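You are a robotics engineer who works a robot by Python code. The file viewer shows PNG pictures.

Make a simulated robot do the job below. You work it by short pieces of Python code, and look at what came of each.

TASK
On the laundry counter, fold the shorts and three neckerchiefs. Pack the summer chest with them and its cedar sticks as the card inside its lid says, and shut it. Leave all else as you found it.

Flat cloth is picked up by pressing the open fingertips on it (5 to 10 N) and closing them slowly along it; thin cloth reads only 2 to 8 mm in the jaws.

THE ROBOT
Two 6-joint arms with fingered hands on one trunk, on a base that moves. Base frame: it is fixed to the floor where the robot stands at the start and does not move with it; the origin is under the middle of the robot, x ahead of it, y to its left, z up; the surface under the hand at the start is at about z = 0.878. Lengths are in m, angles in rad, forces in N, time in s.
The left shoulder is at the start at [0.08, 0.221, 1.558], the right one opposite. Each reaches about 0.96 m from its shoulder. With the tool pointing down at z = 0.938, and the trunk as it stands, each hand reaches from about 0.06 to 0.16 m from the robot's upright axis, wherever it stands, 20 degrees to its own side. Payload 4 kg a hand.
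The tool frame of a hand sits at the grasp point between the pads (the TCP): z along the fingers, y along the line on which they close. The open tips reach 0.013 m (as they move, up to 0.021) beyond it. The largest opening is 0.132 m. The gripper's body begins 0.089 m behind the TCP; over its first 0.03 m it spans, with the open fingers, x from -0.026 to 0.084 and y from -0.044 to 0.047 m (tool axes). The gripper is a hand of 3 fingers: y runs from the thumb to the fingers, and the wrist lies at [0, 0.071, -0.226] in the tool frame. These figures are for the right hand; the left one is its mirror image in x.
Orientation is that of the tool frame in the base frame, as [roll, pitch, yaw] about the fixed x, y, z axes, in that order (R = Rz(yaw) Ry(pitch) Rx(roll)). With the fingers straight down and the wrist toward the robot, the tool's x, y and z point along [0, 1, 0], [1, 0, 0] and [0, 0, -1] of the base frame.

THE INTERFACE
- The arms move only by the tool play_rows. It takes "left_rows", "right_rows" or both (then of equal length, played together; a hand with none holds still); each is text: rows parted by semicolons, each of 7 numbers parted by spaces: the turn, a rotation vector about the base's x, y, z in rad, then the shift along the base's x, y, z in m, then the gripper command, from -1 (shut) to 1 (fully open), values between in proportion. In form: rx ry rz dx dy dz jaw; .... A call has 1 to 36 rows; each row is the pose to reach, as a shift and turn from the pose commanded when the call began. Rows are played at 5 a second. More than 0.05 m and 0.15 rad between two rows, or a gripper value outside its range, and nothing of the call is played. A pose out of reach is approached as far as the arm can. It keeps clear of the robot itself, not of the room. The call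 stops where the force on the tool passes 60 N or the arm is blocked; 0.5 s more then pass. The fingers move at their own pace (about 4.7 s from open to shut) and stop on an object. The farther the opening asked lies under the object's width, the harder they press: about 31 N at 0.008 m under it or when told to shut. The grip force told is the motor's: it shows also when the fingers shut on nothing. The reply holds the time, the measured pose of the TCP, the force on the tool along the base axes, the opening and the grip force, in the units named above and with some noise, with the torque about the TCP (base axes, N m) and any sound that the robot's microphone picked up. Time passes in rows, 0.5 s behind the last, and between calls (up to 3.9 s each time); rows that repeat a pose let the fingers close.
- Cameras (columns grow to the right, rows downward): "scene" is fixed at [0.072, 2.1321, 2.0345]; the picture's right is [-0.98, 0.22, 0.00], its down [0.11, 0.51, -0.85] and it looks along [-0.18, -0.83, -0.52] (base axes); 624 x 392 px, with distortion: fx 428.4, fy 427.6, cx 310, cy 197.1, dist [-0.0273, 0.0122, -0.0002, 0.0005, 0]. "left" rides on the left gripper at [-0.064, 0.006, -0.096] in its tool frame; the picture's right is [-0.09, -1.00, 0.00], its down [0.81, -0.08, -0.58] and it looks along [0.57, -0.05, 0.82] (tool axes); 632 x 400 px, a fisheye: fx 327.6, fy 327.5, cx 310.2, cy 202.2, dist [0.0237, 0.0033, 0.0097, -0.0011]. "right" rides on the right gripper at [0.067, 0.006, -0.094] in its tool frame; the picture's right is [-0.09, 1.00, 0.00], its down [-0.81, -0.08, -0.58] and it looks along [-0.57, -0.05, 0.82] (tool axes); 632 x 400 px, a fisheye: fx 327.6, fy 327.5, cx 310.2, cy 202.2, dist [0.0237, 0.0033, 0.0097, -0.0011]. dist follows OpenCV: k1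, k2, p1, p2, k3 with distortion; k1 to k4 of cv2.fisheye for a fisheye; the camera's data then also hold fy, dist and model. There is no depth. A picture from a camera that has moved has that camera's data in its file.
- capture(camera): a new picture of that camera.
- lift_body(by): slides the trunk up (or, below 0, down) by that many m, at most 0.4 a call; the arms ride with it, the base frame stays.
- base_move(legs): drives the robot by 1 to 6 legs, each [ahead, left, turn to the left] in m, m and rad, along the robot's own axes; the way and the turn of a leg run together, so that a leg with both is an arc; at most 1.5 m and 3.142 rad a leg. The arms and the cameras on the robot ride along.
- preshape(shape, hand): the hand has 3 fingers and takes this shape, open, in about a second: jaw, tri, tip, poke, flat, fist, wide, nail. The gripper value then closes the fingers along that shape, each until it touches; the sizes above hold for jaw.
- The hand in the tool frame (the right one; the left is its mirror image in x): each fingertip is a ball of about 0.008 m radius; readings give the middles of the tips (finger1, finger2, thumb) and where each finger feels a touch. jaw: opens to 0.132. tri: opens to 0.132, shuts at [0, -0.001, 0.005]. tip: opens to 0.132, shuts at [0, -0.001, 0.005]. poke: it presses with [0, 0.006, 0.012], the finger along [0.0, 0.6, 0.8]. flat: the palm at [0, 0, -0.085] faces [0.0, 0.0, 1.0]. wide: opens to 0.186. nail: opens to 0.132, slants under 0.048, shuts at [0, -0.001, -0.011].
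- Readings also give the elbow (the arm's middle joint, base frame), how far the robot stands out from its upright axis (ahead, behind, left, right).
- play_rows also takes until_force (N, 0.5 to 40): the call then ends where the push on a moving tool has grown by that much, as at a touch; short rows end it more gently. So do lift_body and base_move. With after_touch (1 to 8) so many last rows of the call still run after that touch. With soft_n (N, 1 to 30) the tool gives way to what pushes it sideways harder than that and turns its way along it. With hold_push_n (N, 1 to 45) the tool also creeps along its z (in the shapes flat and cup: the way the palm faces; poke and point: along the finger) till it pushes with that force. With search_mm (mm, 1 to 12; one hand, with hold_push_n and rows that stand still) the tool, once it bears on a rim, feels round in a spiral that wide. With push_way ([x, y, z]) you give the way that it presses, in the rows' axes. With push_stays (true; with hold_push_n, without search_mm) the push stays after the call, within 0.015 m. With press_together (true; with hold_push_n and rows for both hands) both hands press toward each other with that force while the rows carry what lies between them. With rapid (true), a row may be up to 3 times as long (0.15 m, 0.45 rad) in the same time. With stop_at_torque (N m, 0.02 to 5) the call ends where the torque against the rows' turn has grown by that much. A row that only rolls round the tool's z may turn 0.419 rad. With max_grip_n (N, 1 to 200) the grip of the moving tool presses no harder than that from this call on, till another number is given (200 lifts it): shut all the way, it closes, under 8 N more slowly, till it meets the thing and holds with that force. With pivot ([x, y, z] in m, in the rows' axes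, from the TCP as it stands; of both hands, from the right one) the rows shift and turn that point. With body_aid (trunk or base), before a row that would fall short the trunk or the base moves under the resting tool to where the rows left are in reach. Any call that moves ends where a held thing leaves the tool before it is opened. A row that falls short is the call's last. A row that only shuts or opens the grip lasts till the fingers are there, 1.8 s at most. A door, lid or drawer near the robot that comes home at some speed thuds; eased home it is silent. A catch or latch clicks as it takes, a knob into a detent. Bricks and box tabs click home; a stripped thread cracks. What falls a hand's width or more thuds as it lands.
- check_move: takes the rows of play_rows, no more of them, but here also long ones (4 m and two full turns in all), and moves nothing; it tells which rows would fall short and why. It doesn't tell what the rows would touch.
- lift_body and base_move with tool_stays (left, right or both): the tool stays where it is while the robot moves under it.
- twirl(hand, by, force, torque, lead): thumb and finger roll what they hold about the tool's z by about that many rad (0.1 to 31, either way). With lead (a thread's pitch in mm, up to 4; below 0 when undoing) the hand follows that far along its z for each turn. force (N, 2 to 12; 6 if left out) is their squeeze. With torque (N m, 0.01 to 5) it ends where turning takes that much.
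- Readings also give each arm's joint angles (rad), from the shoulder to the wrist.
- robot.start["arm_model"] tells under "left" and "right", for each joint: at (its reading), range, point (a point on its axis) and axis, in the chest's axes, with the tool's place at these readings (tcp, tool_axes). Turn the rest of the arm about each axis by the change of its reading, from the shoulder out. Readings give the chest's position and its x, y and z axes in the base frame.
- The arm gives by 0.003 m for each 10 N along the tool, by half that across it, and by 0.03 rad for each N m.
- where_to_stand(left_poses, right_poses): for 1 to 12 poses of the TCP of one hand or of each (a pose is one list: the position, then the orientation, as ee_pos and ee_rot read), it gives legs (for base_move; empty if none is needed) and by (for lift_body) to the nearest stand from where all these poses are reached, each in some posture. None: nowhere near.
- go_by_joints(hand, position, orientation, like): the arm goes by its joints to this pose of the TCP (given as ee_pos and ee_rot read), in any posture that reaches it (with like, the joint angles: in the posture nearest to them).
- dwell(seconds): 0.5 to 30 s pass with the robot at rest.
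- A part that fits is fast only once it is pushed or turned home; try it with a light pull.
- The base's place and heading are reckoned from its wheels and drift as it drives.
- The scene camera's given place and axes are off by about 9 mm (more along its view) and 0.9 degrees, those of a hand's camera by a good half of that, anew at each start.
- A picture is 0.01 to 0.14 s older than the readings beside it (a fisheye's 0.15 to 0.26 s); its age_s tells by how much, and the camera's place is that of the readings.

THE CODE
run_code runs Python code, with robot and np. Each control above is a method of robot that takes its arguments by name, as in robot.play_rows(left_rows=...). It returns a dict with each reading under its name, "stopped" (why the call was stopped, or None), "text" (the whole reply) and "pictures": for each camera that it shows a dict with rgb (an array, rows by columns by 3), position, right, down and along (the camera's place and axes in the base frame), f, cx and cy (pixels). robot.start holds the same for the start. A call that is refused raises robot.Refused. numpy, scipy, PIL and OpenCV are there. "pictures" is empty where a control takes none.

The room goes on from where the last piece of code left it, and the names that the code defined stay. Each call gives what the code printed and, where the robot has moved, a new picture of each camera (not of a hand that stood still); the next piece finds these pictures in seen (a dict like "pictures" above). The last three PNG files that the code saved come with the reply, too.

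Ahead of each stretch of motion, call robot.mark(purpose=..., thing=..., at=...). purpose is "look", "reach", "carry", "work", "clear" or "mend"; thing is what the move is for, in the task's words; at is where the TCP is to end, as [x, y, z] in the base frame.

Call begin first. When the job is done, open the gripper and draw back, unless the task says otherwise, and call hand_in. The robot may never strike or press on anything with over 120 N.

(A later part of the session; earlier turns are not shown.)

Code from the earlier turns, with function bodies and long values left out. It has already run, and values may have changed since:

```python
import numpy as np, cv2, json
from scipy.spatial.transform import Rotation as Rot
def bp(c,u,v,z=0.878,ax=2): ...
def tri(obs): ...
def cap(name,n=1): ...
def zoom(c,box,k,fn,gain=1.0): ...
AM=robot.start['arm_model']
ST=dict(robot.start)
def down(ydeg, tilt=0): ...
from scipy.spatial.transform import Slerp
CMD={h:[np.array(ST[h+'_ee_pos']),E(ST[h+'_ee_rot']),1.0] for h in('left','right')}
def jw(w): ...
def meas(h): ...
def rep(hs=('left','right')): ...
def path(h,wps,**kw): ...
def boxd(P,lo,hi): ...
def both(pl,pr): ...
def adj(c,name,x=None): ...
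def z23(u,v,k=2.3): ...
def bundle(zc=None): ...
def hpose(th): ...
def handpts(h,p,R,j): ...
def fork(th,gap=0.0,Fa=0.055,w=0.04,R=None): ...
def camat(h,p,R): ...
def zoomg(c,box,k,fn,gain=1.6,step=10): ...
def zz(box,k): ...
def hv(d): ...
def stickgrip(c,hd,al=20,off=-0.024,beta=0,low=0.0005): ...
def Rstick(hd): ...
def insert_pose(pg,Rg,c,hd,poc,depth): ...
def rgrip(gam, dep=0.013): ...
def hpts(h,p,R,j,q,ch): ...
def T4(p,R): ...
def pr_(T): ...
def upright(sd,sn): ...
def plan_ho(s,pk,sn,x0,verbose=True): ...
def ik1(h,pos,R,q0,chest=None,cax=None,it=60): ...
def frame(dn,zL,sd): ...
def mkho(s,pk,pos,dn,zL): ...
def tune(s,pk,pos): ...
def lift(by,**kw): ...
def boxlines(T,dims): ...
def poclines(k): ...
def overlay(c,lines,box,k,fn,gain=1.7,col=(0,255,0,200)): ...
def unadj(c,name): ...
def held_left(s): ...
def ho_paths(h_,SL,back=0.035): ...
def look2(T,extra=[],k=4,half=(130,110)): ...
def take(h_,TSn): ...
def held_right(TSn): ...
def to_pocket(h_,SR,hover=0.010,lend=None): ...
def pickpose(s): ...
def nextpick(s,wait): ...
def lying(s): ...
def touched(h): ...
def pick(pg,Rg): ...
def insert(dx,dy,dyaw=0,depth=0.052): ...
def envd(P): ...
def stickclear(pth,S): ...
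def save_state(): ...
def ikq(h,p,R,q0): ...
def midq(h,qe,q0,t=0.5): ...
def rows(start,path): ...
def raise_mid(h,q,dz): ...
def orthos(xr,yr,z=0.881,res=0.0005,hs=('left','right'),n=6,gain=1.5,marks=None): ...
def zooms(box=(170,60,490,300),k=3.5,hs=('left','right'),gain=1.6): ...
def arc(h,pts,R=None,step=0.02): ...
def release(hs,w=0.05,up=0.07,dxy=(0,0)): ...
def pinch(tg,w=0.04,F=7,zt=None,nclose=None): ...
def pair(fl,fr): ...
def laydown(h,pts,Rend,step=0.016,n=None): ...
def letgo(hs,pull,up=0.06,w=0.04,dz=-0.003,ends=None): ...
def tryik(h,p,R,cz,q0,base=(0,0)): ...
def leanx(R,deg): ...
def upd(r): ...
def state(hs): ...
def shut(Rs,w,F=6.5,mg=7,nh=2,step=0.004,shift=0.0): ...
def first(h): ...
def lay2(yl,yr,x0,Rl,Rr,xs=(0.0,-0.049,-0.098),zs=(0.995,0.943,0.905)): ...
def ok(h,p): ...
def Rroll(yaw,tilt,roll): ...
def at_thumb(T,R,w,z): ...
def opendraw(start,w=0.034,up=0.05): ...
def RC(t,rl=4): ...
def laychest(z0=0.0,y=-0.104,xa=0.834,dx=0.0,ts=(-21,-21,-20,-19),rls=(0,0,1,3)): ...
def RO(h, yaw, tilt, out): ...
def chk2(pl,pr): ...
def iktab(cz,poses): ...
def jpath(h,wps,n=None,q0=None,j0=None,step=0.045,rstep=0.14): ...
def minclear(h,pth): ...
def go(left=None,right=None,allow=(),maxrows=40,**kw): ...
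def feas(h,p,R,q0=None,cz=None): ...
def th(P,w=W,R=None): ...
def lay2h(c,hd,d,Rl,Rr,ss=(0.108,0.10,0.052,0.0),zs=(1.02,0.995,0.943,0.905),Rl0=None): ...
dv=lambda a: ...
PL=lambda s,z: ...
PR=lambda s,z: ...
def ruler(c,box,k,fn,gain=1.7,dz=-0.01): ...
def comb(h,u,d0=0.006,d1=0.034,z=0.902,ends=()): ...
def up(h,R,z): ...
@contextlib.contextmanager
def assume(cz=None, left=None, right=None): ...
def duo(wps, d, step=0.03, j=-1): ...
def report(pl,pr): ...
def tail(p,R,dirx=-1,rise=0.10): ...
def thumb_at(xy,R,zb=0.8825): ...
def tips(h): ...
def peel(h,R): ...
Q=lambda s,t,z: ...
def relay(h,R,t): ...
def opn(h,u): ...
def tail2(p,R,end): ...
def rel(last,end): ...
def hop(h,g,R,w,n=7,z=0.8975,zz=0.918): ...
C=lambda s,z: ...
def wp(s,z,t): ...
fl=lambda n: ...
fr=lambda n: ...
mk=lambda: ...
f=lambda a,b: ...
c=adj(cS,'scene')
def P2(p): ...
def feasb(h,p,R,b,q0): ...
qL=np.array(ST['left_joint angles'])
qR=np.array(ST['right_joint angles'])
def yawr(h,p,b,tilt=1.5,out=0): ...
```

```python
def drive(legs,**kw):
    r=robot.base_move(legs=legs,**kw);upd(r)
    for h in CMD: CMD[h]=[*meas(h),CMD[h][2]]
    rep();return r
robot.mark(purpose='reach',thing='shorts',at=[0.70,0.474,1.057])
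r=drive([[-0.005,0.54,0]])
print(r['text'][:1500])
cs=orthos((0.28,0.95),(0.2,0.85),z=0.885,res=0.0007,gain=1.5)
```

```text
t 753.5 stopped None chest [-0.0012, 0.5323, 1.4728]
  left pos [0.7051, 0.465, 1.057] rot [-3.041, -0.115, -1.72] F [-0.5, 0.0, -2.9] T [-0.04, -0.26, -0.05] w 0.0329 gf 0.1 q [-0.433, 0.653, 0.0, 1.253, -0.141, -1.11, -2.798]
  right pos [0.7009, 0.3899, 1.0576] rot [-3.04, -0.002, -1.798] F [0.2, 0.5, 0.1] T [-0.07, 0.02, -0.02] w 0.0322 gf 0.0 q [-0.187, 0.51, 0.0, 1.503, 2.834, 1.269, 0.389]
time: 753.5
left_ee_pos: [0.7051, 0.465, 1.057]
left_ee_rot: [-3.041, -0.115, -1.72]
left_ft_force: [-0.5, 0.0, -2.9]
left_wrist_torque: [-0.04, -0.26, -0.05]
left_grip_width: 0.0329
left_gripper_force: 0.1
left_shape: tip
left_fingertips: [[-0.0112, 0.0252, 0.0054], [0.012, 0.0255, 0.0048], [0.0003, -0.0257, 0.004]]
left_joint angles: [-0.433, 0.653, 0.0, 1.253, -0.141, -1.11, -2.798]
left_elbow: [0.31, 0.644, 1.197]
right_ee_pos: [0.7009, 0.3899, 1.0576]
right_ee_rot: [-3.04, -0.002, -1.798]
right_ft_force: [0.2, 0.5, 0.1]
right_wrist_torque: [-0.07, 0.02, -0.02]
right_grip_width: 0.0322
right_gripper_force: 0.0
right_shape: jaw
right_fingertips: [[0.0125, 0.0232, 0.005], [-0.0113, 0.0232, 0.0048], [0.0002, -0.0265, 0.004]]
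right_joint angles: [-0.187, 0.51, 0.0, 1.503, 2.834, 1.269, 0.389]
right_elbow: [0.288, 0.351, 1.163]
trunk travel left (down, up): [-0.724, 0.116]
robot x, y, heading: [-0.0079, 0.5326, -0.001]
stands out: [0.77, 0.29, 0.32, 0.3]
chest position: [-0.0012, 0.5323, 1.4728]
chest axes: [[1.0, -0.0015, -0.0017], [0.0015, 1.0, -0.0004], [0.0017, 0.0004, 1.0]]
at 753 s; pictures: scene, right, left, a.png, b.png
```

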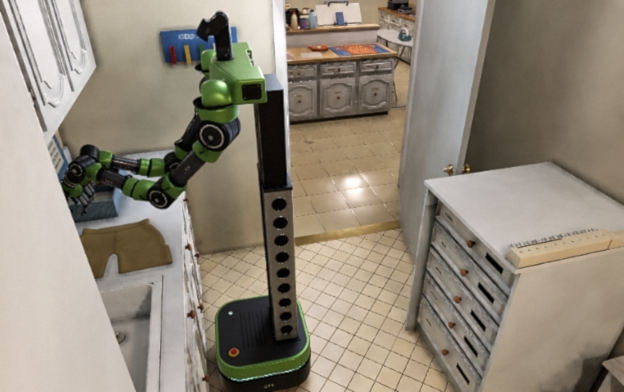

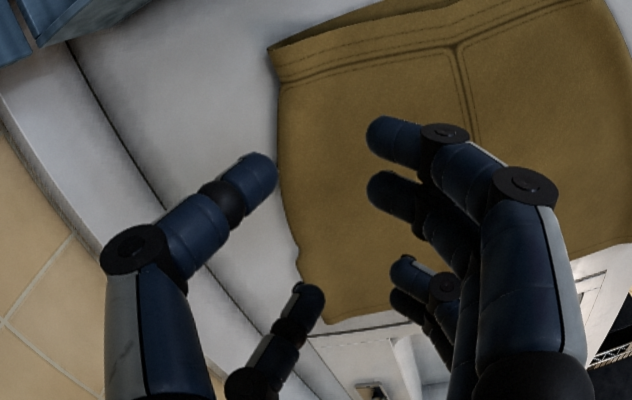

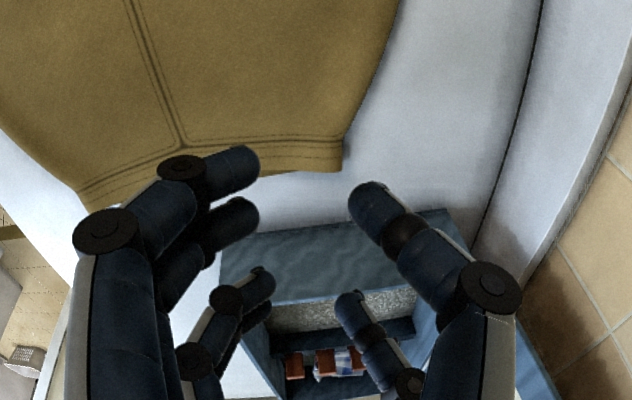

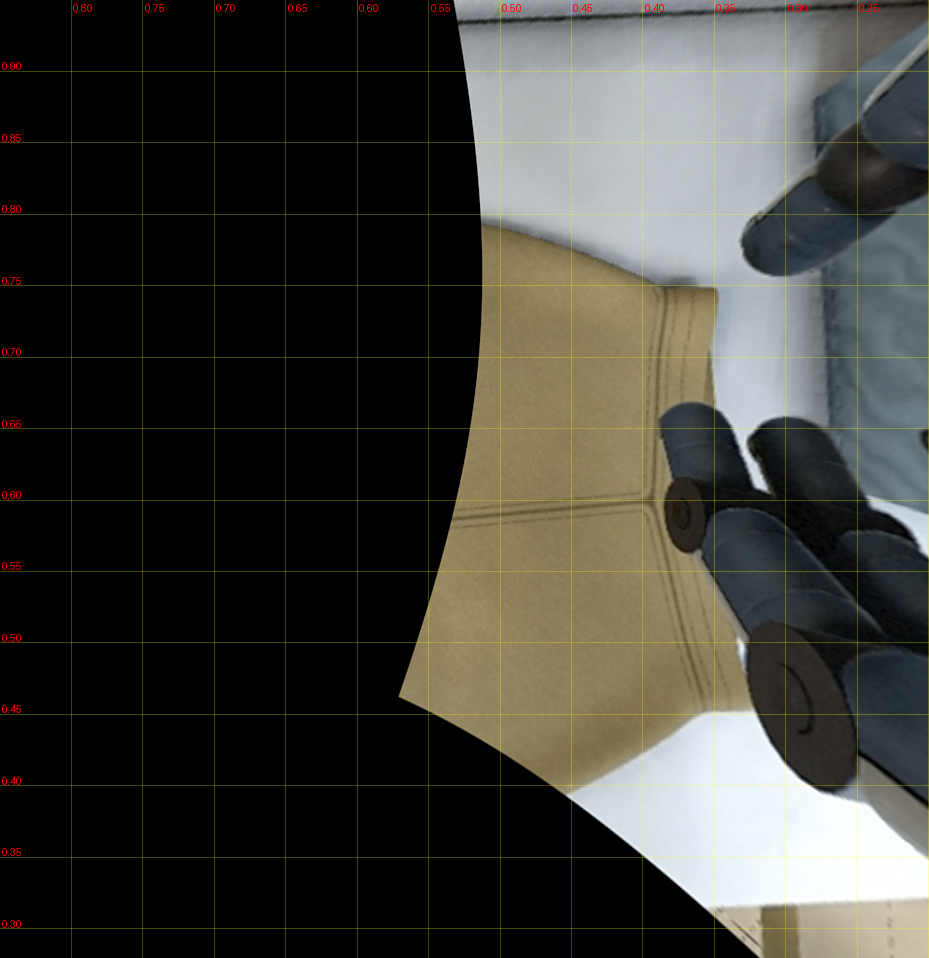

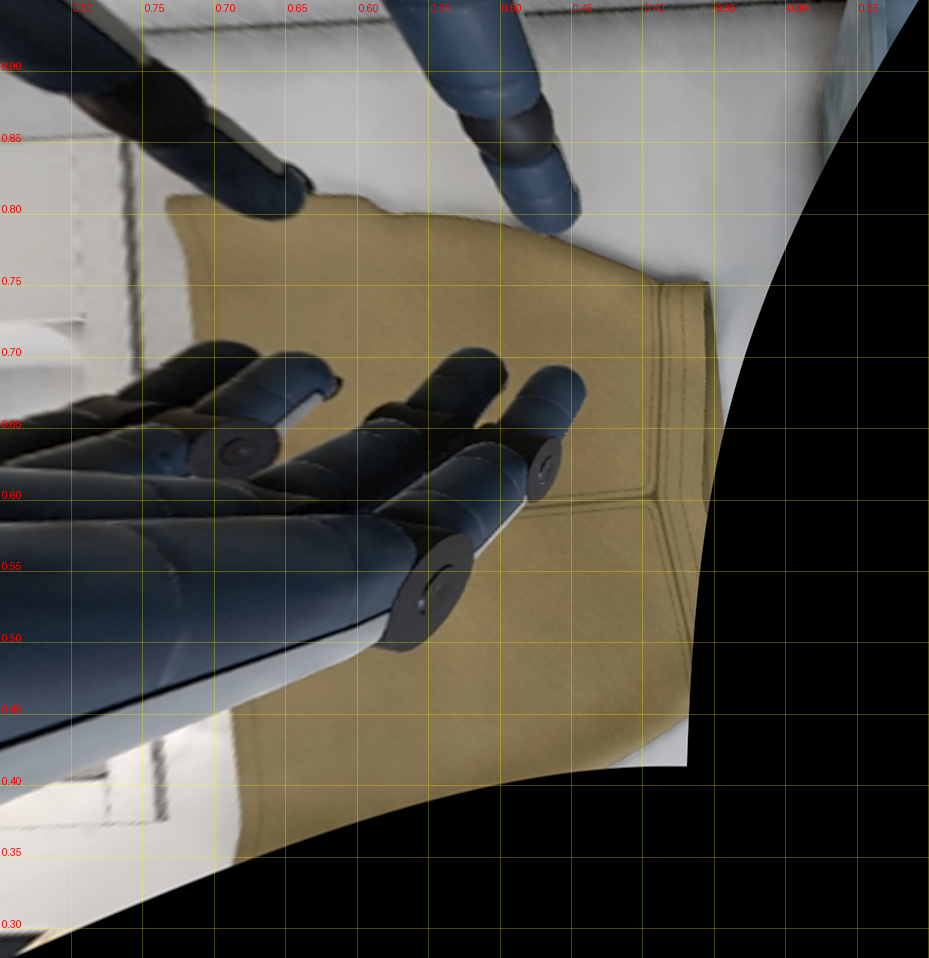

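```python
L,Rr=cs['left'],cs['right']
zoom(L,(290,90,410,200),8,'a.png',1.3);zoom(Rr,(230,0,400,130),6,'b.png',1.6)
for a,b in [((341,172),(268,48)),((343,140),(281,83)),((182,148),(455,47))]: print(np.round(tri([(L,*a),(Rr,*b)])[0],4),np.round(tri([(L,*a),(Rr,*b)])[1],4))
for z in (0.885,0.895): print([np.round(bp(Rr,*uv,z=z)[:2],3).tolist() for uv in[(279,110),(278,150),(283,205),(298,248),(296,262),(326,322)]])
```

```text
[0.7477 0.3544 0.8954] [0.001 0.001]
[0.7498 0.3869 0.8893] [0.0007 0.0007]
[0.5998 0.3934 0.8858] [0.0016 0.0016]
[[0.762, 0.411], [0.777, 0.448], [0.796, 0.511], [0.801, 0.573], [0.811, 0.595], [0.811, 0.727]]
[[0.759, 0.408], [0.774, 0.444], [0.791, 0.504], [0.796, 0.565], [0.806, 0.586], [0.806, 0.713]]
at 753 s; pictures: a.png, b.png
```

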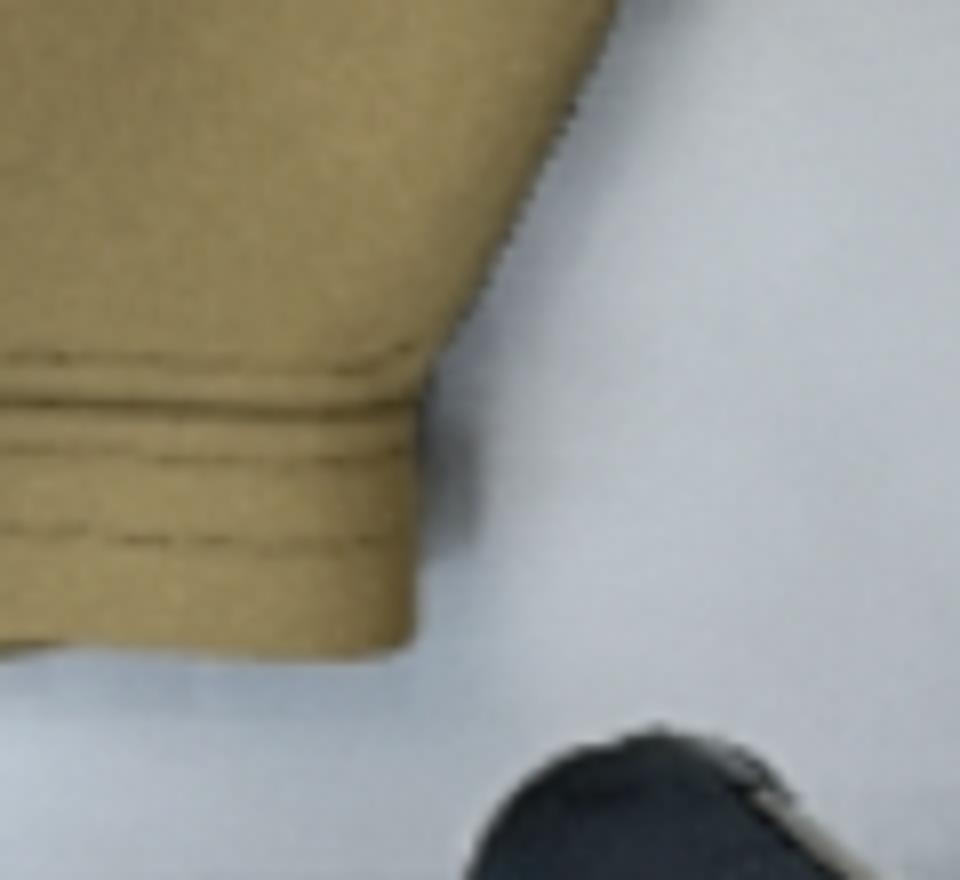

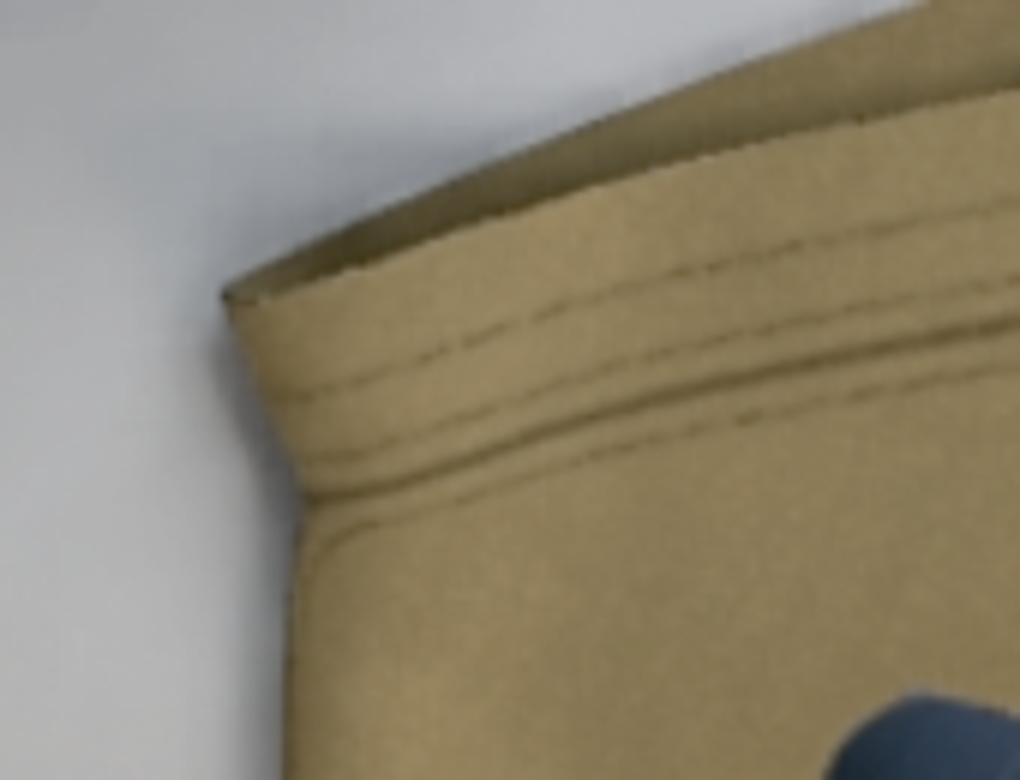

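```python
W=0.036;CZ=1.35;dz=ST['chest position'][2]-CZ
gL=np.array([0.794,0.679,0.894]);gR=np.array([0.745,0.41,0.894]);RL=down(183,4);RR=down(159,4)
fl=lambda n:path('left',[(gL+[0,0,0.03+dz],RL,jw(W))],n=n,step=0.03)
fr=lambda n:path('right',[(gR+[0,0,0.03+dz],RR,jw(W))],n=n,step=0.03)
pl,pr=pair(fl,fr);report(pl,pr);print(chk2(pl,pr))
C0=np.array([0.601,0.39]);aa=np.radians(95.7);AX=np.array([np.cos(aa),np.sin(aa)]);NX=np.array([AX[1],-AX[0]])
def flip(p0,yaw0,yaw1,end,N=26,k=0.86,zend=0.915,t1=-14):
    s=(p0[:2]-C0)@AX;r0=(p0[:2]-C0)@NX;out=[]
    w=np.ones(N);w[0]=w[-1]=0.4;w[1]=w[-2]=0.75;T=np.cumsum(w)/w.sum()
    for t in T:
        a=np.pi*t;off=(r0*(1-t)+end*t)*np.cos(a)
        z=p0[2]*(1-t)+zend*t+k*r0*np.sin(a)*(1-0.25*t)-0.012*np.sin(a)
        out.append((np.r_[C0+AX*s+NX*off,z],down(yaw0+(yaw1-yaw0)*t,4+(t1-4)*min(1,t*1.6)),-1))
    return out
with assume(CZ,pl,pr):
    a=path('left',[(gL,RL,jw(W))],step=0.012);b=path('right',[(gR,RR,jw(W))],step=0.012);report(a,b)
    with assume(None,a,b):
        pL=gL+RL[:,1]*[1,1,0]*0.012;pR=gR+RR[:,1]*[1,1,0]*0.012
        print((pL[:2]-C0)@NX,(pR[:2]-C0)@NX)
        a=flip(pL,183,198,0.212);b=flip(pR,159,171,0.135);report(a,b)
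        print(np.round([np.r_[x[0],y[0],np.linalg.norm(x[0]-y[0])] for x,y in zip(a,b)][::3],3))
```

```text
left n 9 bad rows [] maxerr 0.0000 max dq 0.10 qend [-0.11  0.93  0.75 -0.11 -1.06 -2.95] q5 range -1.13 -1.06 wrist [0.62 0.51 1.27] [0.74 0.68 1.28]
     {}
right n 9 bad rows [] maxerr 0.0001 max dq 0.07 qend [-0.19  0.77  1.05  2.81  1.28  0.56] q5 range 1.27 1.29 wrist [0.62 0.41 1.28] [0.69 0.43 1.28]
     {}
   arms apart: (-0.002, 0, (np.int64(13), np.int64(13)))
every row is in reach
left n 4 bad rows [] maxerr 0.0001 max dq 0.04 qend [-0.11  0.94  0.65 -0.12 -0.97 -2.94] q5 range -1.05 -0.97 wrist [0.74 0.68 1.12] [0.74 0.68 1.15]
     {'counter': 0.002}
right n 4 bad rows [] maxerr 0.0002 max dq 0.02 qend [-0.19  0.76  0.98  2.8   1.21  0.59] q5 range 1.21 1.27 wrist [0.69 0.43 1.12] [0.69 0.43 1.15]
     {'counter': 0.002}
   arms apart: (0.147, 3, (np.int64(13), np.int64(13)))
0.20879165312526135 0.13458005490297065
left n 26 bad rows [] maxerr 0.0001 max dq 0.17 qend [-0.74 -0.33  2.42 -0.78 -1.51 -2.28] q5 range -1.67 -1.05 wrist [0.25 0.6  1.12] [0.73 0.68 1.26]
     {'counter': 0.012}
right n 26 bad rows [] maxerr 0.0002 max dq 0.09 qend [-0.34 -0.18  2.29  2.72  1.26  0.45] q5 range 1.25 1.5 wrist [0.34 0.41 1.12] [0.68 0.44 1.2 ]
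     {'counter': 0.009}
   arms apart: (0.108, 15, (np.int64(13), np.int64(13)))
[[0.782 0.678 0.903 0.734 0.414 0.9   0.268]
 [0.765 0.677 0.961 0.723 0.413 0.936 0.268]
 [0.72  0.672 1.011 0.694 0.41  0.968 0.267]
 [0.653 0.666 1.041 0.651 0.406 0.988 0.265]
 [0.574 0.658 1.05  0.6   0.401 0.994 0.264]
 [0.495 0.65  1.036 0.549 0.396 0.986 0.264]
 [0.427 0.643 1.005 0.506 0.392 0.968 0.266]
 [0.381 0.638 0.963 0.477 0.389 0.943 0.268]
 [0.364 0.637 0.921 0.466 0.388 0.919 0.269]]
at 753 s; pictures: scene
```

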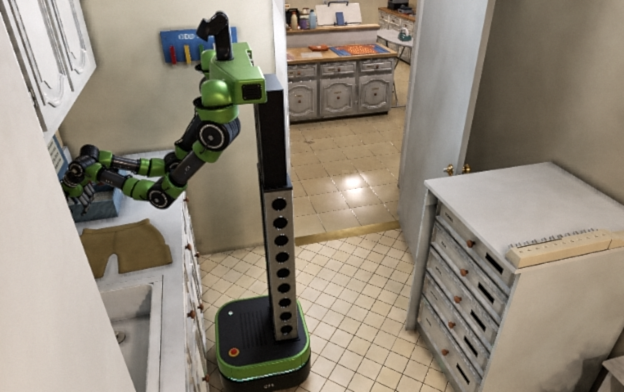

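```python
robot.mark(purpose='reach',thing='shorts',at=gL.tolist())
go(pl,pr)
lift(-dz)
tp=lambda g,R:[(g+R@np.array(t))[:2] for t in ([0.012,0.026,0.005],[-0.012,0.026,0.005],[0,-0.026,0.004])]
cs=orthos((0.5,0.9),(0.3,0.78),z=0.888,res=0.0005,gain=1.5,marks=tp(gL,RL)+tp(gR,RR))
```

```text
t 755.8 stopped None chest [-0.0009, 0.5319, 1.4728]
  left pos [0.7936, 0.6786, 1.0469] rot [3.073, -0.004, -1.522] F [0.0, -0.5, -2.4] T [0.09, -0.11, -0.04] w 0.0345 gf 0.1 q [-0.113, 0.911, 0.0, 0.784, -0.106, -1.072, -2.957]
  right pos [0.7452, 0.4095, 1.0468] rot [3.074, 0.002, -1.937] F [0.0, 0.4, 0.3] T [-0.09, 0.01, -0.02] w 0.0343 gf 0.1 q [-0.192, 0.761, 0.0, 1.068, 2.812, 1.286, 0.562]
t 758.0 stopped None chest [-0.0013, 0.5319, 1.3504]
  left pos [0.7936, 0.6783, 0.9244] rot [3.075, -0.003, -1.522] F [0.9, -0.8, -2.4] T [0.15, 0.05, -0.02] w 0.0345 gf 0.0 q [-0.113, 0.913, 0.0, 0.784, -0.106, -1.07, -2.957]
  right pos [0.745, 0.41, 0.9249] rot [3.075, 0.002, -1.937] F [-0.2, 0.3, 0.5] T [-0.05, -0.02, -0.01] w 0.0343 gf 0.1 q [-0.192, 0.761, 0.0, 1.068, 2.812, 1.288, 0.562]
at 758 s; pictures: scene, right, left, a.png, b.png
```

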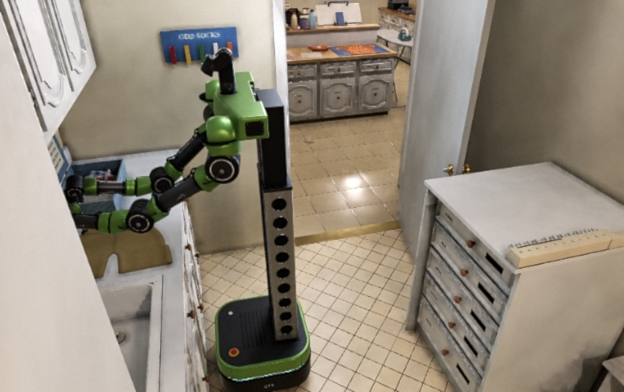

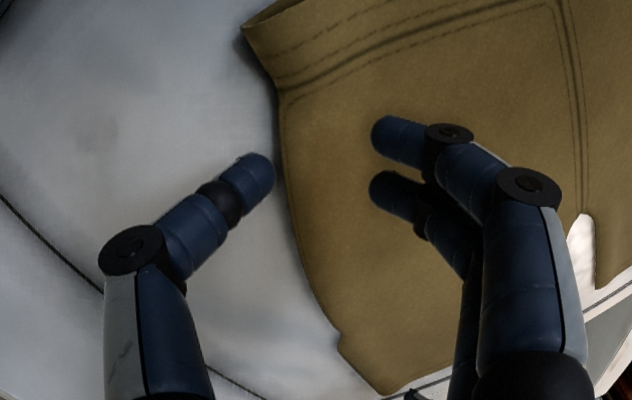

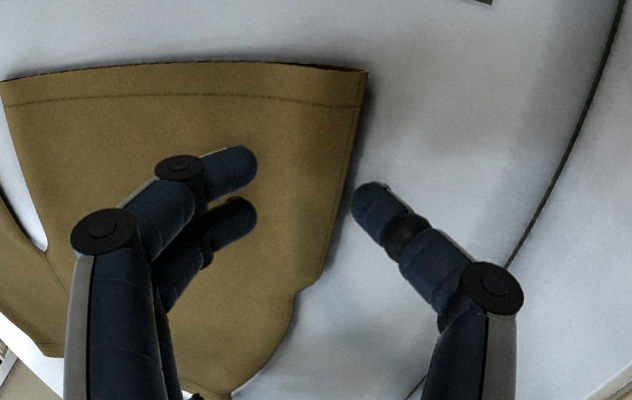

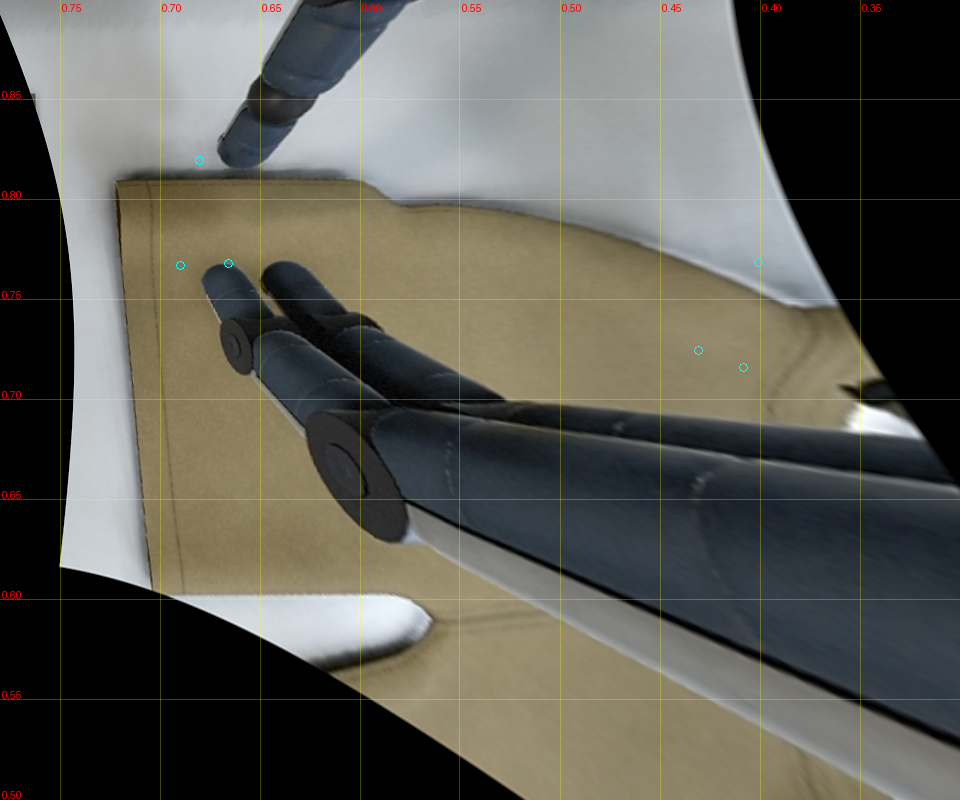

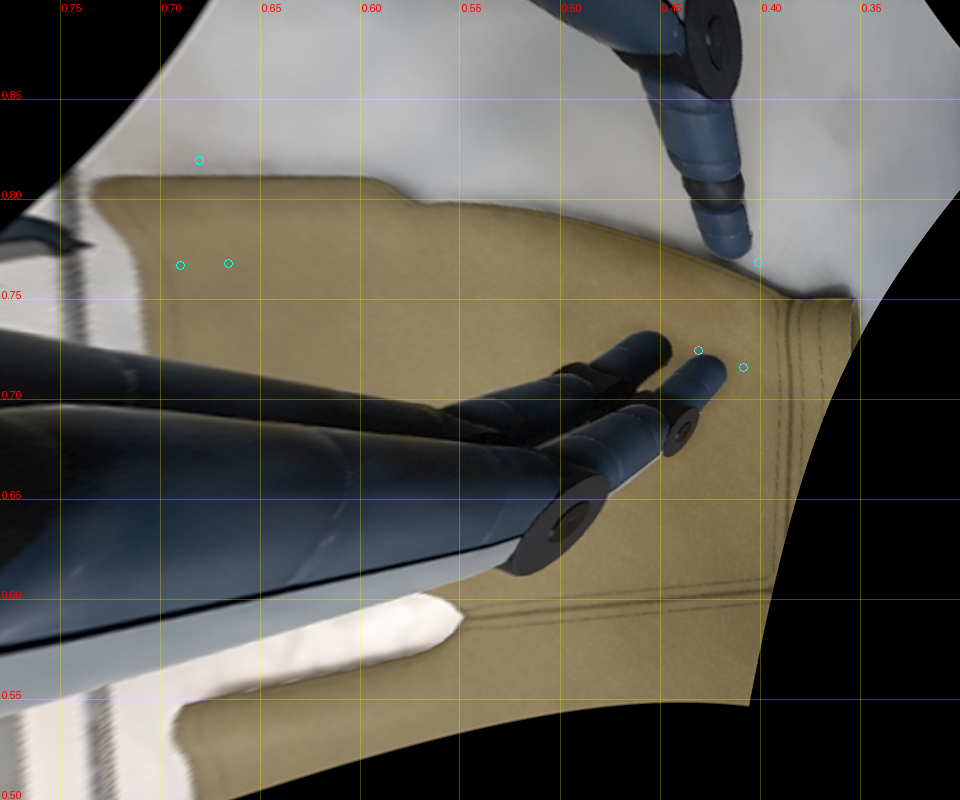

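```python
gL=np.array([0.7955,0.681,0.8945]);gR=np.array([0.7455,0.409,0.8945])
a,b=pair(lambda n:path('left',[(gL,RL,jw(W))],n=n,step=0.012),lambda n:path('right',[(gR,RR,jw(W))],n=n,step=0.012))
go(a,b)
robot.mark(purpose='work',thing='shorts',at=[0.785,0.68,0.893])
shut({'left':RL,'right':RR},W,F=4.5,mg=9,nh=2,shift=0.6)
cs=zooms((170,20,490,270),3.5)
```

```text
t 759.2 stopped None chest [-0.0011, 0.5319, 1.3505]
  left pos [0.7958, 0.6816, 0.8948] rot [3.067, 0.007, -1.514] F [0.1, 0.4, -1.6] T [-0.08, -0.06, -0.04] w 0.0345 gf 0.1 q [-0.112, 0.942, 0.0, 0.641, -0.127, -0.969, -2.934]
  right pos [0.7454, 0.4087, 0.8945] rot [3.074, 0.0, -1.937] F [0.0, 0.1, 1.4] T [-0.1, 0.0, 0.0] w 0.0343 gf 0.0 q [-0.19, 0.752, 0.0, 0.997, 2.803, 1.213, 0.588]
stopped: None
  left z [0.7849, 0.6805, 0.8908] F [0.2, -0.6, 4.8] w 0.0133 gf 8.7 [[-0.0125, 0.0086, 0.0029], [0.0119, 0.0093, 0.0026], [0.0006, -0.0087, 0.0022]] {}
  right z [0.7347, 0.4124, 0.8913] F [0.0, 0.1, 5.7] w 0.0085 gf 9.3 [[0.0115, 0.0083, 0.0029], [-0.0122, 0.0071, 0.0032], [-0.0002, -0.0076, 0.0018]] {}
at 762 s; pictures: scene, right, left, a.png, b.png
```

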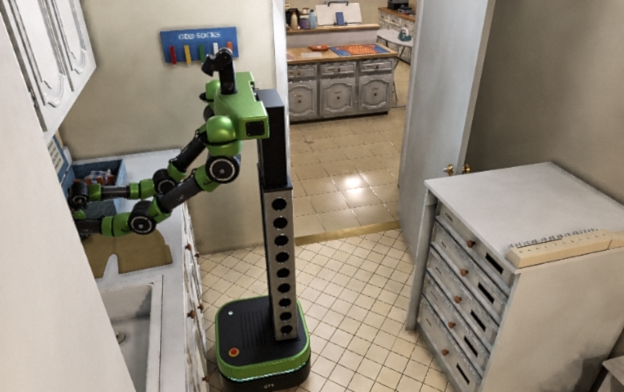

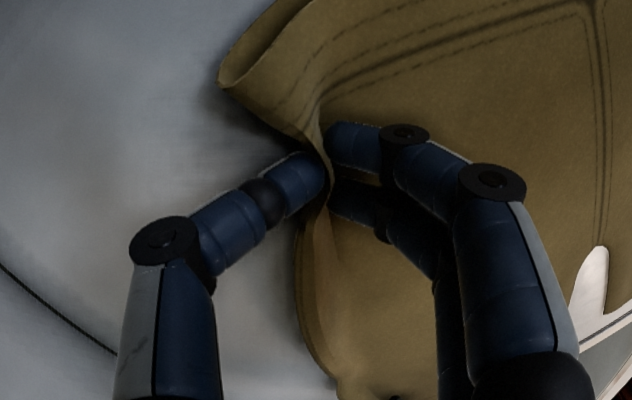

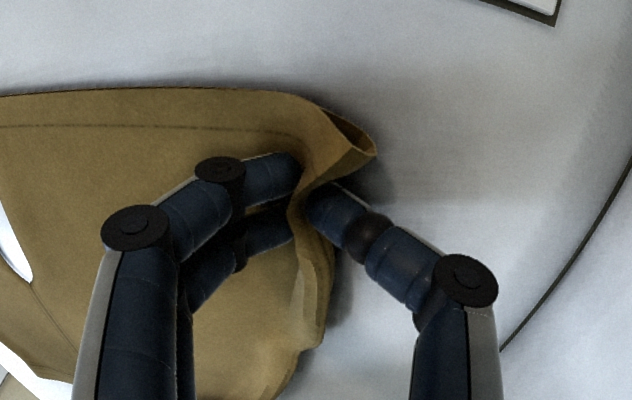

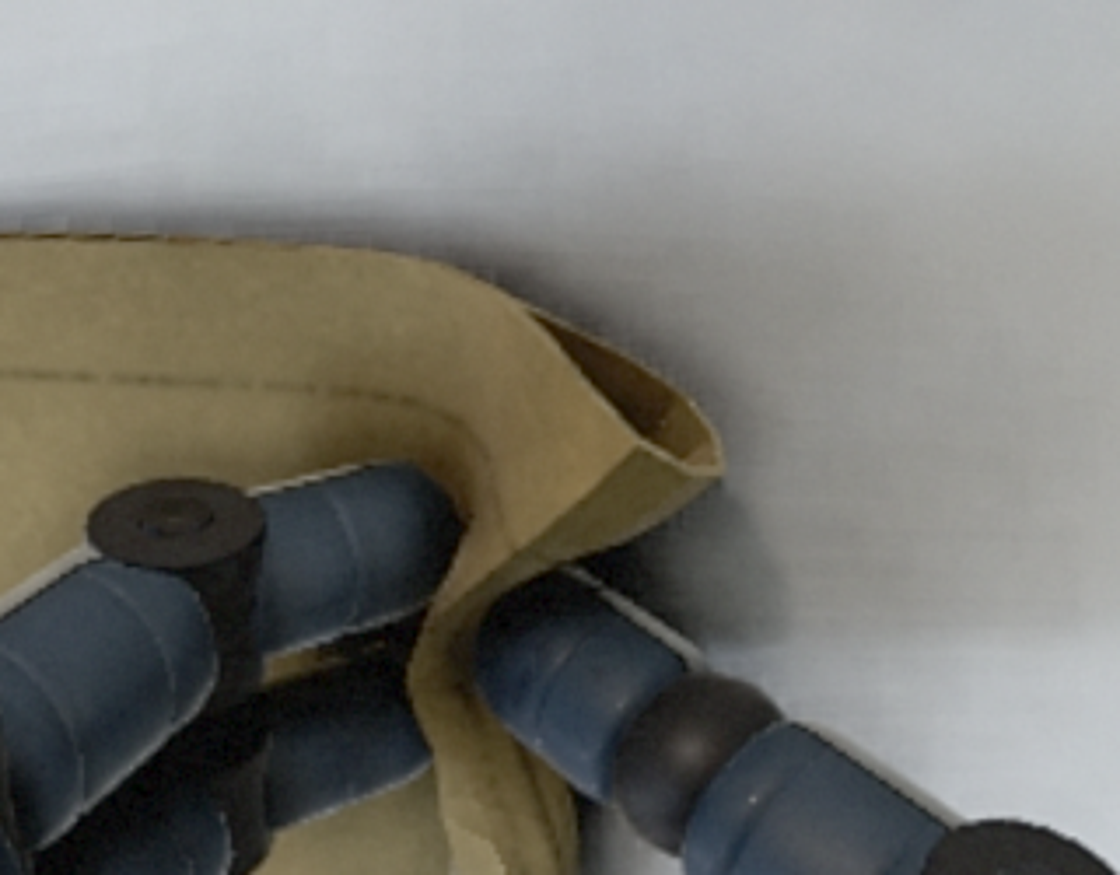

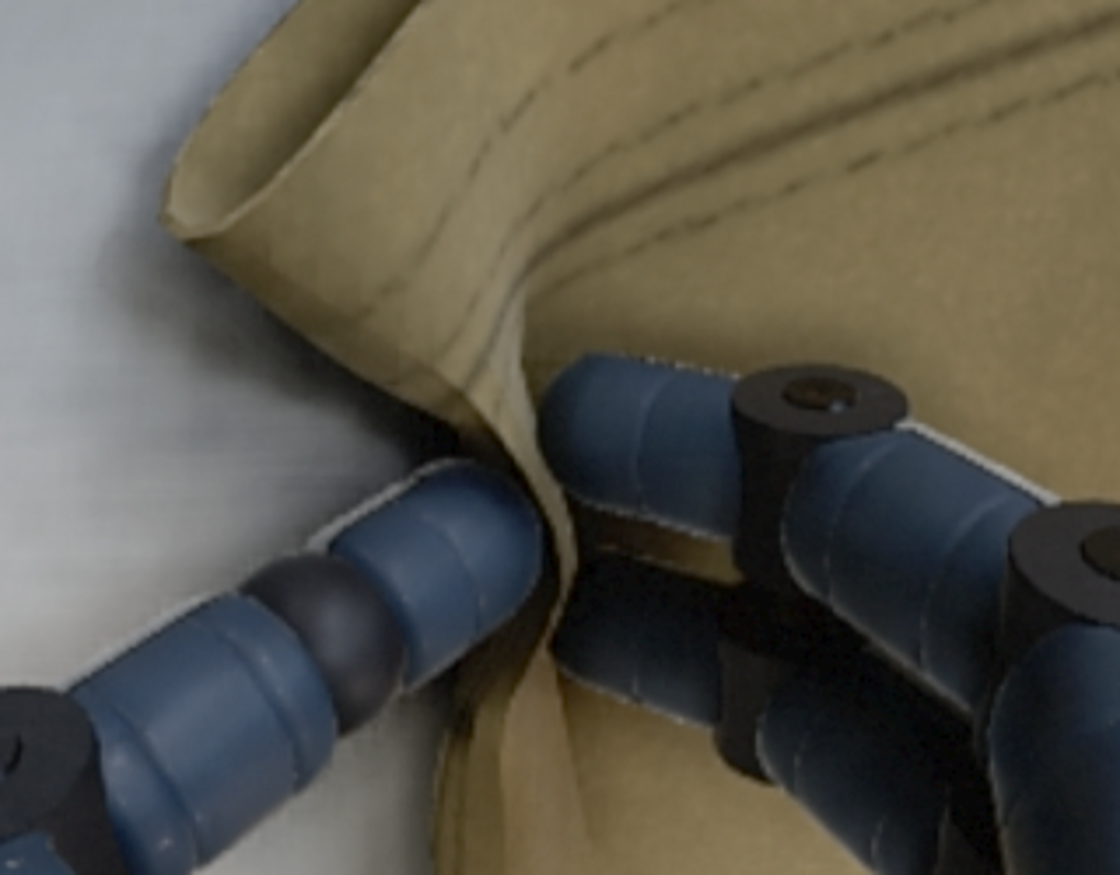

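```python
C0=np.array([0.603,0.39]);aa=np.radians(95.3);AX=np.array([np.cos(aa),np.sin(aa)]);NX=np.array([AX[1],-AX[0]])
fl_,fr_=first('left'),first('right')
FA=fl_+flip(fl_[-1][0],183,197,0.212,k=0.88,zend=0.922);FB=fr_+flip(fr_[-1][0],159,171,0.135,k=0.9,zend=0.922)
report(FA,FB);t=chk2(FA,FB);print(t);assert 'every row' in t
robot.mark(purpose='work',thing='shorts',at=FA[-1][0].round(3).tolist())
go(FA[:16],FB[:16],allow=('counter',));state(['left','right'])
c=cap('scene',5);zoom(c,(70,170,200,300),7,'c.png',1.2)
```

```text
left n 28 bad rows [] maxerr 0.0001 max dq 0.12 qend [-0.7  -0.33  2.44 -0.75 -1.49 -2.33] q5 range -1.68 -1.0 wrist [0.25 0.61 1.12] [0.73 0.68 1.27]
     {'counter': 0.001}
right n 28 bad rows [] maxerr 0.0002 max dq 0.08 qend [-0.34 -0.16  2.29  2.73  1.28  0.44] q5 range 1.23 1.51 wrist [0.35 0.41 1.12] [0.68 0.43 1.21]
     {'counter': 0.002}
   arms apart: (0.113, 17, (np.int64(13), np.int64(13)))
every row is in reach
t 766.1 stopped None chest [-0.0019, 0.5318, 1.3504]
  left pos [0.5503, 0.6593, 1.0513] rot [-2.943, -0.005, -1.385] F [0.5, -0.1, -2.8] T [0.04, -0.14, -0.03] w 0.0039 gf 9.4 q [-0.304, 0.3, 0.0, 2.218, -0.377, -1.674, -2.857]
  right pos [0.5849, 0.3984, 0.9982] rot [-2.946, 0.0, -1.826] F [0.2, 0.5, 0.0] T [-0.04, 0.07, -0.02] w 0.0069 gf 9.5 q [-0.286, 0.278, 0.0, 2.047, 2.728, 1.51, 0.386]
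  left z [0.5503, 0.6593, 1.0513] F [0.5, -0.1, -2.8] w 0.0039 gf 9.4 [[-0.0119, 0.0075, 0.004], [0.0123, 0.0069, 0.0042], [0.0005, -0.0058, 0.002]] {}
  right z [0.5849, 0.3984, 0.9982] F [0.2, 0.5, 0.0] w 0.0069 gf 9.5 [[0.0124, 0.0071, 0.0026], [-0.0116, 0.0068, 0.0039], [0.0, -0.0071, 0.0015]] {}
at 766 s; pictures: scene, right, left, c.png
```

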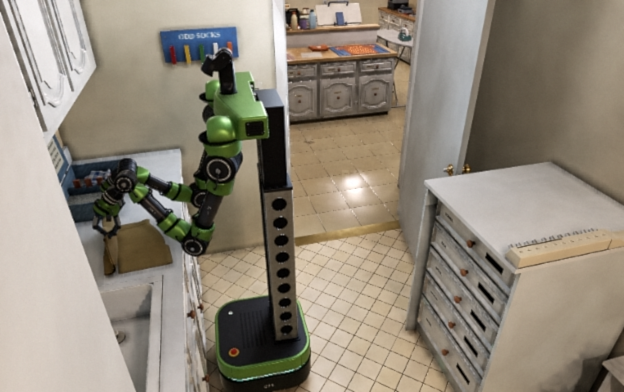

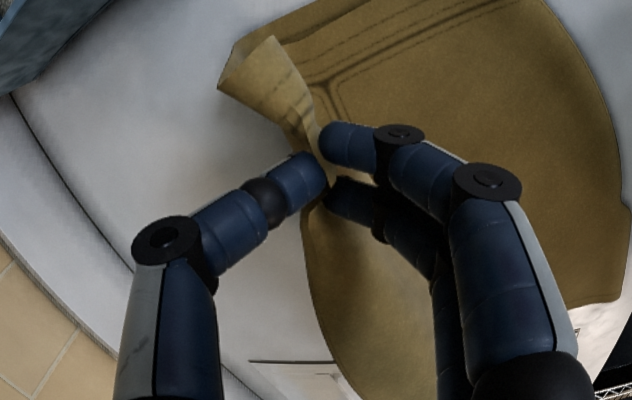

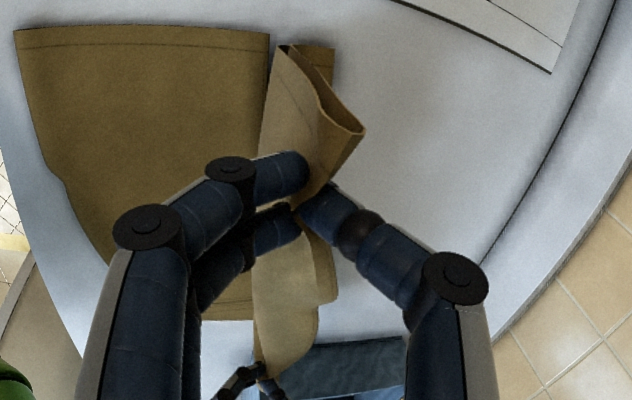

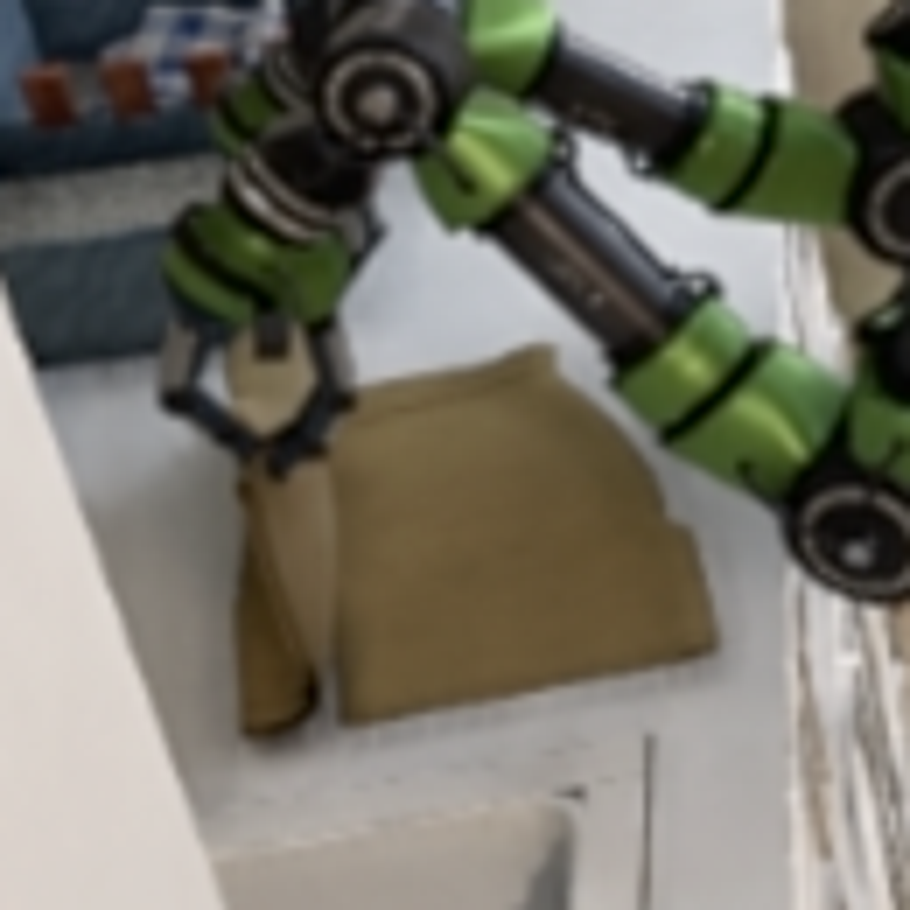

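```python
def rest(h,F,yaw1,t1):
    F=F[16:];n=len(F);R0=CMD[h][1];S=Slerp([0,1],Rot.from_matrix([R0,down(yaw1,t1)]))
    return [(p,S(min(1,(i+0.7)/(n-1.5))).as_matrix(),j) for i,(p,R,j) in enumerate(F)]
for t1 in(-30,-40,-50):
    print(t1)
    for yl,yr in((197,171),(190,175),(197,180)):
        a=rest('left',FA,yl,t1);b=rest('right',FB,yr,t1);report(a,b);print(chk2(a,b)[:300])
```

```text
-30
left n 12 bad rows [] maxerr 0.0001 max dq 0.11 qend [-0.91 -0.45  2.39 -1.11 -1.38 -2.04] q5 range -1.68 -1.38 wrist [0.2  0.59 1.08] [0.41 0.63 1.25]
     {'counter': 0.028}
right n 12 bad rows [] maxerr 0.0000 max dq 0.07 qend [-0.44 -0.33  2.31  2.44  0.95  0.69] q5 range 0.95 1.5 wrist [0.3  0.41 1.08] [0.45 0.43 1.2 ]
     {'counter': 0.028}
   arms apart: (0.096, 10, (np.int64(13), np.int64(13)))
every row is in reach
left n 12 bad rows [] maxerr 0.0001 max dq 0.11 qend [-0.87 -0.51  2.42 -1.04 -1.23 -2.1 ] q5 range -1.68 -1.23 wrist [0.2  0.61 1.08] [0.41 0.63 1.25]
     {'counter': 0.028}
right n 12 bad rows [] maxerr 0.0000 max dq 0.08 qend [-0.4  -0.35  2.32  2.54  0.89  0.59] q5 range 0.89 1.5 wrist [0.29 0.4  1.08] [0.45 0.43 1.2 ]
     {'counter': 0.028}
   arms apart: (0.116, 0, (np.int64(13), np.int64(13)))
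every row is in reach
left n 12 bad rows [] maxerr 0.0001 max dq 0.11 qend [-0.91 -0.45  2.39 -1.11 -1.38 -2.04] q5 range -1.68 -1.38 wrist [0.2  0.59 1.08] [0.41 0.63 1.25]
     {'counter': 0.028}
right n 12 bad rows [] maxerr 0.0000 max dq 0.09 qend [-0.34 -0.37  2.33  2.7   0.81  0.44] q5 range 0.81 1.49 wrist [0.29 0.39 1.08] [0.45 0.42 1.2 ]
     {'counter': 0.028}
   arms apart: (0.116, 3, (np.int64(13), np.int64(13)))
every row is in reach
-40
left n 12 bad rows [] maxerr 0.0001 max dq 0.13 qend [-1.03 -0.49  2.32 -1.34 -1.39 -1.86] q5 range -1.67 -1.36 wrist [0.18 0.58 1.05] [0.41 0.63 1.25]
     {'counter': 0.027}
right n 12 bad rows [] maxerr 0.0000 max dq 0.10 qend [-0.51 -0.41  2.27  2.14  0.8   0.97] q5 range 0.8 1.49 wrist [0.27 0.42 1.05] [0.45 0.43 1.2 ]
     {'counter': 0.027}
   arms apart: (0.086, 11, (np.int64(13), np.int64(13)))
every row is in reach
left n 12 bad rows [] maxerr 0.0001 max dq 0.14 qend [-0.99 -0.56  2.35 -1.3  -1.22 -1.87] q5 range -1.67 -1.22 wrist [0.17 0.61 1.05] [0.41 0.63 1.25]
     {'counter': 0.027}
right n 12 bad rows [] maxerr 0.0001 max dq 0.09 qend [-0.45 -0.44  2.28  2.24  0.7   0.88] q5 range 0.7 1.48 wrist [0.27 0.4  1.05] [0.45 0.43 1.2 ]
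     {'counter': 0.027}
   arms apart: (0.115, 3, (np.int64(13), np.int64(13)))
every row is in reach
left n 12 bad rows [] maxerr 0.0001 max dq 0.13 qend [-1.03 -0.49  2.32 -1.34 -1.39 -1.86] q5 range -1.67 -1.36 wrist [0.18 0.58 1.05] [0.41 0.63 1.25]
     {'counter': 0.027}
right n 12 bad rows [] maxerr 0.0001 max dq 0.11 qend [-0.38 -0.46  2.29  2.41  0.58  0.71] q5 range 0.58 1.48 wrist [0.27 0.39 1.05] [0.45 0.42 1.2 ]
     {'counter': 0.027}
   arms apart: (0.111, 5, (np.int64(13), np.int64(13)))
every row is in reach
-50
left n 12 bad rows [] maxerr 0.0001 max dq 0.16 qend [-1.13 -0.51  2.22 -1.55 -1.43 -1.71] q5 range -1.66 -1.32 wrist [0.16 0.58 1.01] [0.4  0.63 1.25]
     {'counter': 0.025}
right n 12 bad rows [] maxerr 0.0000 max dq 0.17 qend [-0.56 -0.47  2.19  1.75  0.73  1.34] q5 range 0.73 1.47 wrist [0.25 0.42 1.01] [0.45 0.43 1.2 ]
     {'counter': 0.025}
   arms apart: (0.078, 10, (np.int64(13), np.int64(13)))
every row is in reach
left n 12 bad rows [] maxerr 0.0001 max dq 0.17 qend [-1.1  -0.59  2.26 -1.54 -1.27 -1.67] q5 range -1.65 -1.2 wrist [0.15 0.6  1.01] [0.4  0.63 1.25]
     {'counter': 0.025}
right n 12 bad rows [] maxerr 0.0001 max dq 0.18 qend [-0.5  -0.49  2.21  1.78  0.6   1.31] q5 range 0.6 1.47 wrist [0.25 0.41 1.01] [0.45 0.43 1.2 ]
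     {'counter': 0.025}
   arms apart: (0.111, 3, (np.int64(13), np.int64(13)))
every row is in reach
left n 12 bad rows [] maxerr 0.0001 max dq 0.16 qend [-1.13 -0.51  2.22 -1.55 -1.43 -1.71] q5 range -1.66 -1.32 wrist [0.16 0.58 1.01] [0.4  0.63 1.25]
     {'counter': 0.025}
right n 12 bad rows [] maxerr 0.0002 max dq 0.19 qend [-0.42 -0.52  2.22  1.86  0.43  1.25] q5 range 0.43 1.47 wrist [0.25 0.39 1.01] [0.45 0.42 1.2 ]
     {'counter': 0.025}
   arms apart: (0.106, 6, (np.int64(13), np.int64(13)))
every row is in reach
at 767 s; pictures: scene
```

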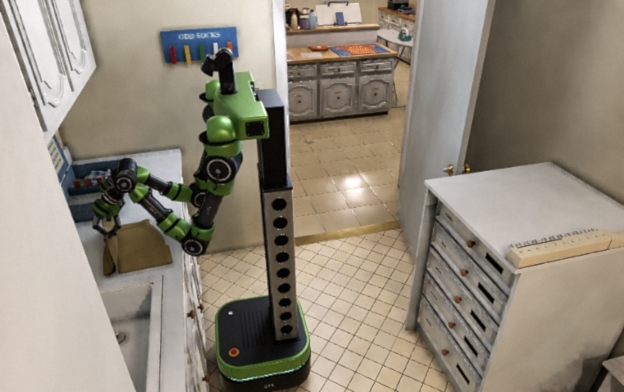

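```python
a=rest('left',FA,193,-45);b=rest('right',FB,184,-45);report(a,b);t=chk2(a,b);print(t);assert 'every row' in t
go(a,b);state(['left','right'])
cs=orthos((0.28,0.68),(0.3,0.78),z=0.893,res=0.0005,gain=1.5)
c=cap('scene',5);zoom(c,(70,170,200,300),7,'c.png',1.2)
```

```text
left n 12 bad rows [] maxerr 0.0001 max dq 0.15 qend [-1.07 -0.55  2.29 -1.43 -1.32 -1.77] q5 range -1.66 -1.28 wrist [0.16 0.59 1.03] [0.4  0.63 1.25]
     {'counter': 0.027}
right n 12 bad rows [] maxerr 0.0001 max dq 0.13 qend [-0.33 -0.51  2.27  2.39  0.38  0.74] q5 range 0.38 1.47 wrist [0.26 0.37 1.03] [0.45 0.42 1.2 ]
     {'counter': 0.027}
   arms apart: (0.116, 0, (np.int64(13), np.int64(13)))
every row is in reach
t 769.6 stopped None chest [-0.0033, 0.5319, 1.3504]
  left pos [0.3654, 0.6421, 0.9195] rot [-2.361, -0.001, -1.349] F [1.0, -1.0, -2.3] T [0.12, -0.27, 0.05] w 0.0039 gf 9.2 q [-1.073, -0.557, 0.0, 2.292, -1.431, -1.318, -1.765]
  right pos [0.4671, 0.3882, 0.9201] rot [-2.361, 0.0, -1.504] F [0.2, 1.0, 0.5] T [-0.1, 0.07, -0.13] w 0.0069 gf 9.1 q [-0.335, -0.51, 0.0, 2.267, 2.365, 0.386, 0.764]
  left z [0.3654, 0.6421, 0.9195] F [1.0, -1.0, -2.3] w 0.0039 gf 9.2 [[-0.0119, 0.0075, 0.004], [0.0123, 0.0069, 0.0042], [0.0005, -0.0058, 0.002]] {}
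  right z [0.4671, 0.3882, 0.9201] F [0.2, 1.0, 0.5] w 0.0069 gf 9.1 [[0.0124, 0.0071, 0.0026], [-0.0116, 0.0068, 0.0039], [0.0, -0.0071, 0.0015]] {}
at 770 s; pictures: scene, right, left, a.png, b.png, c.png
```

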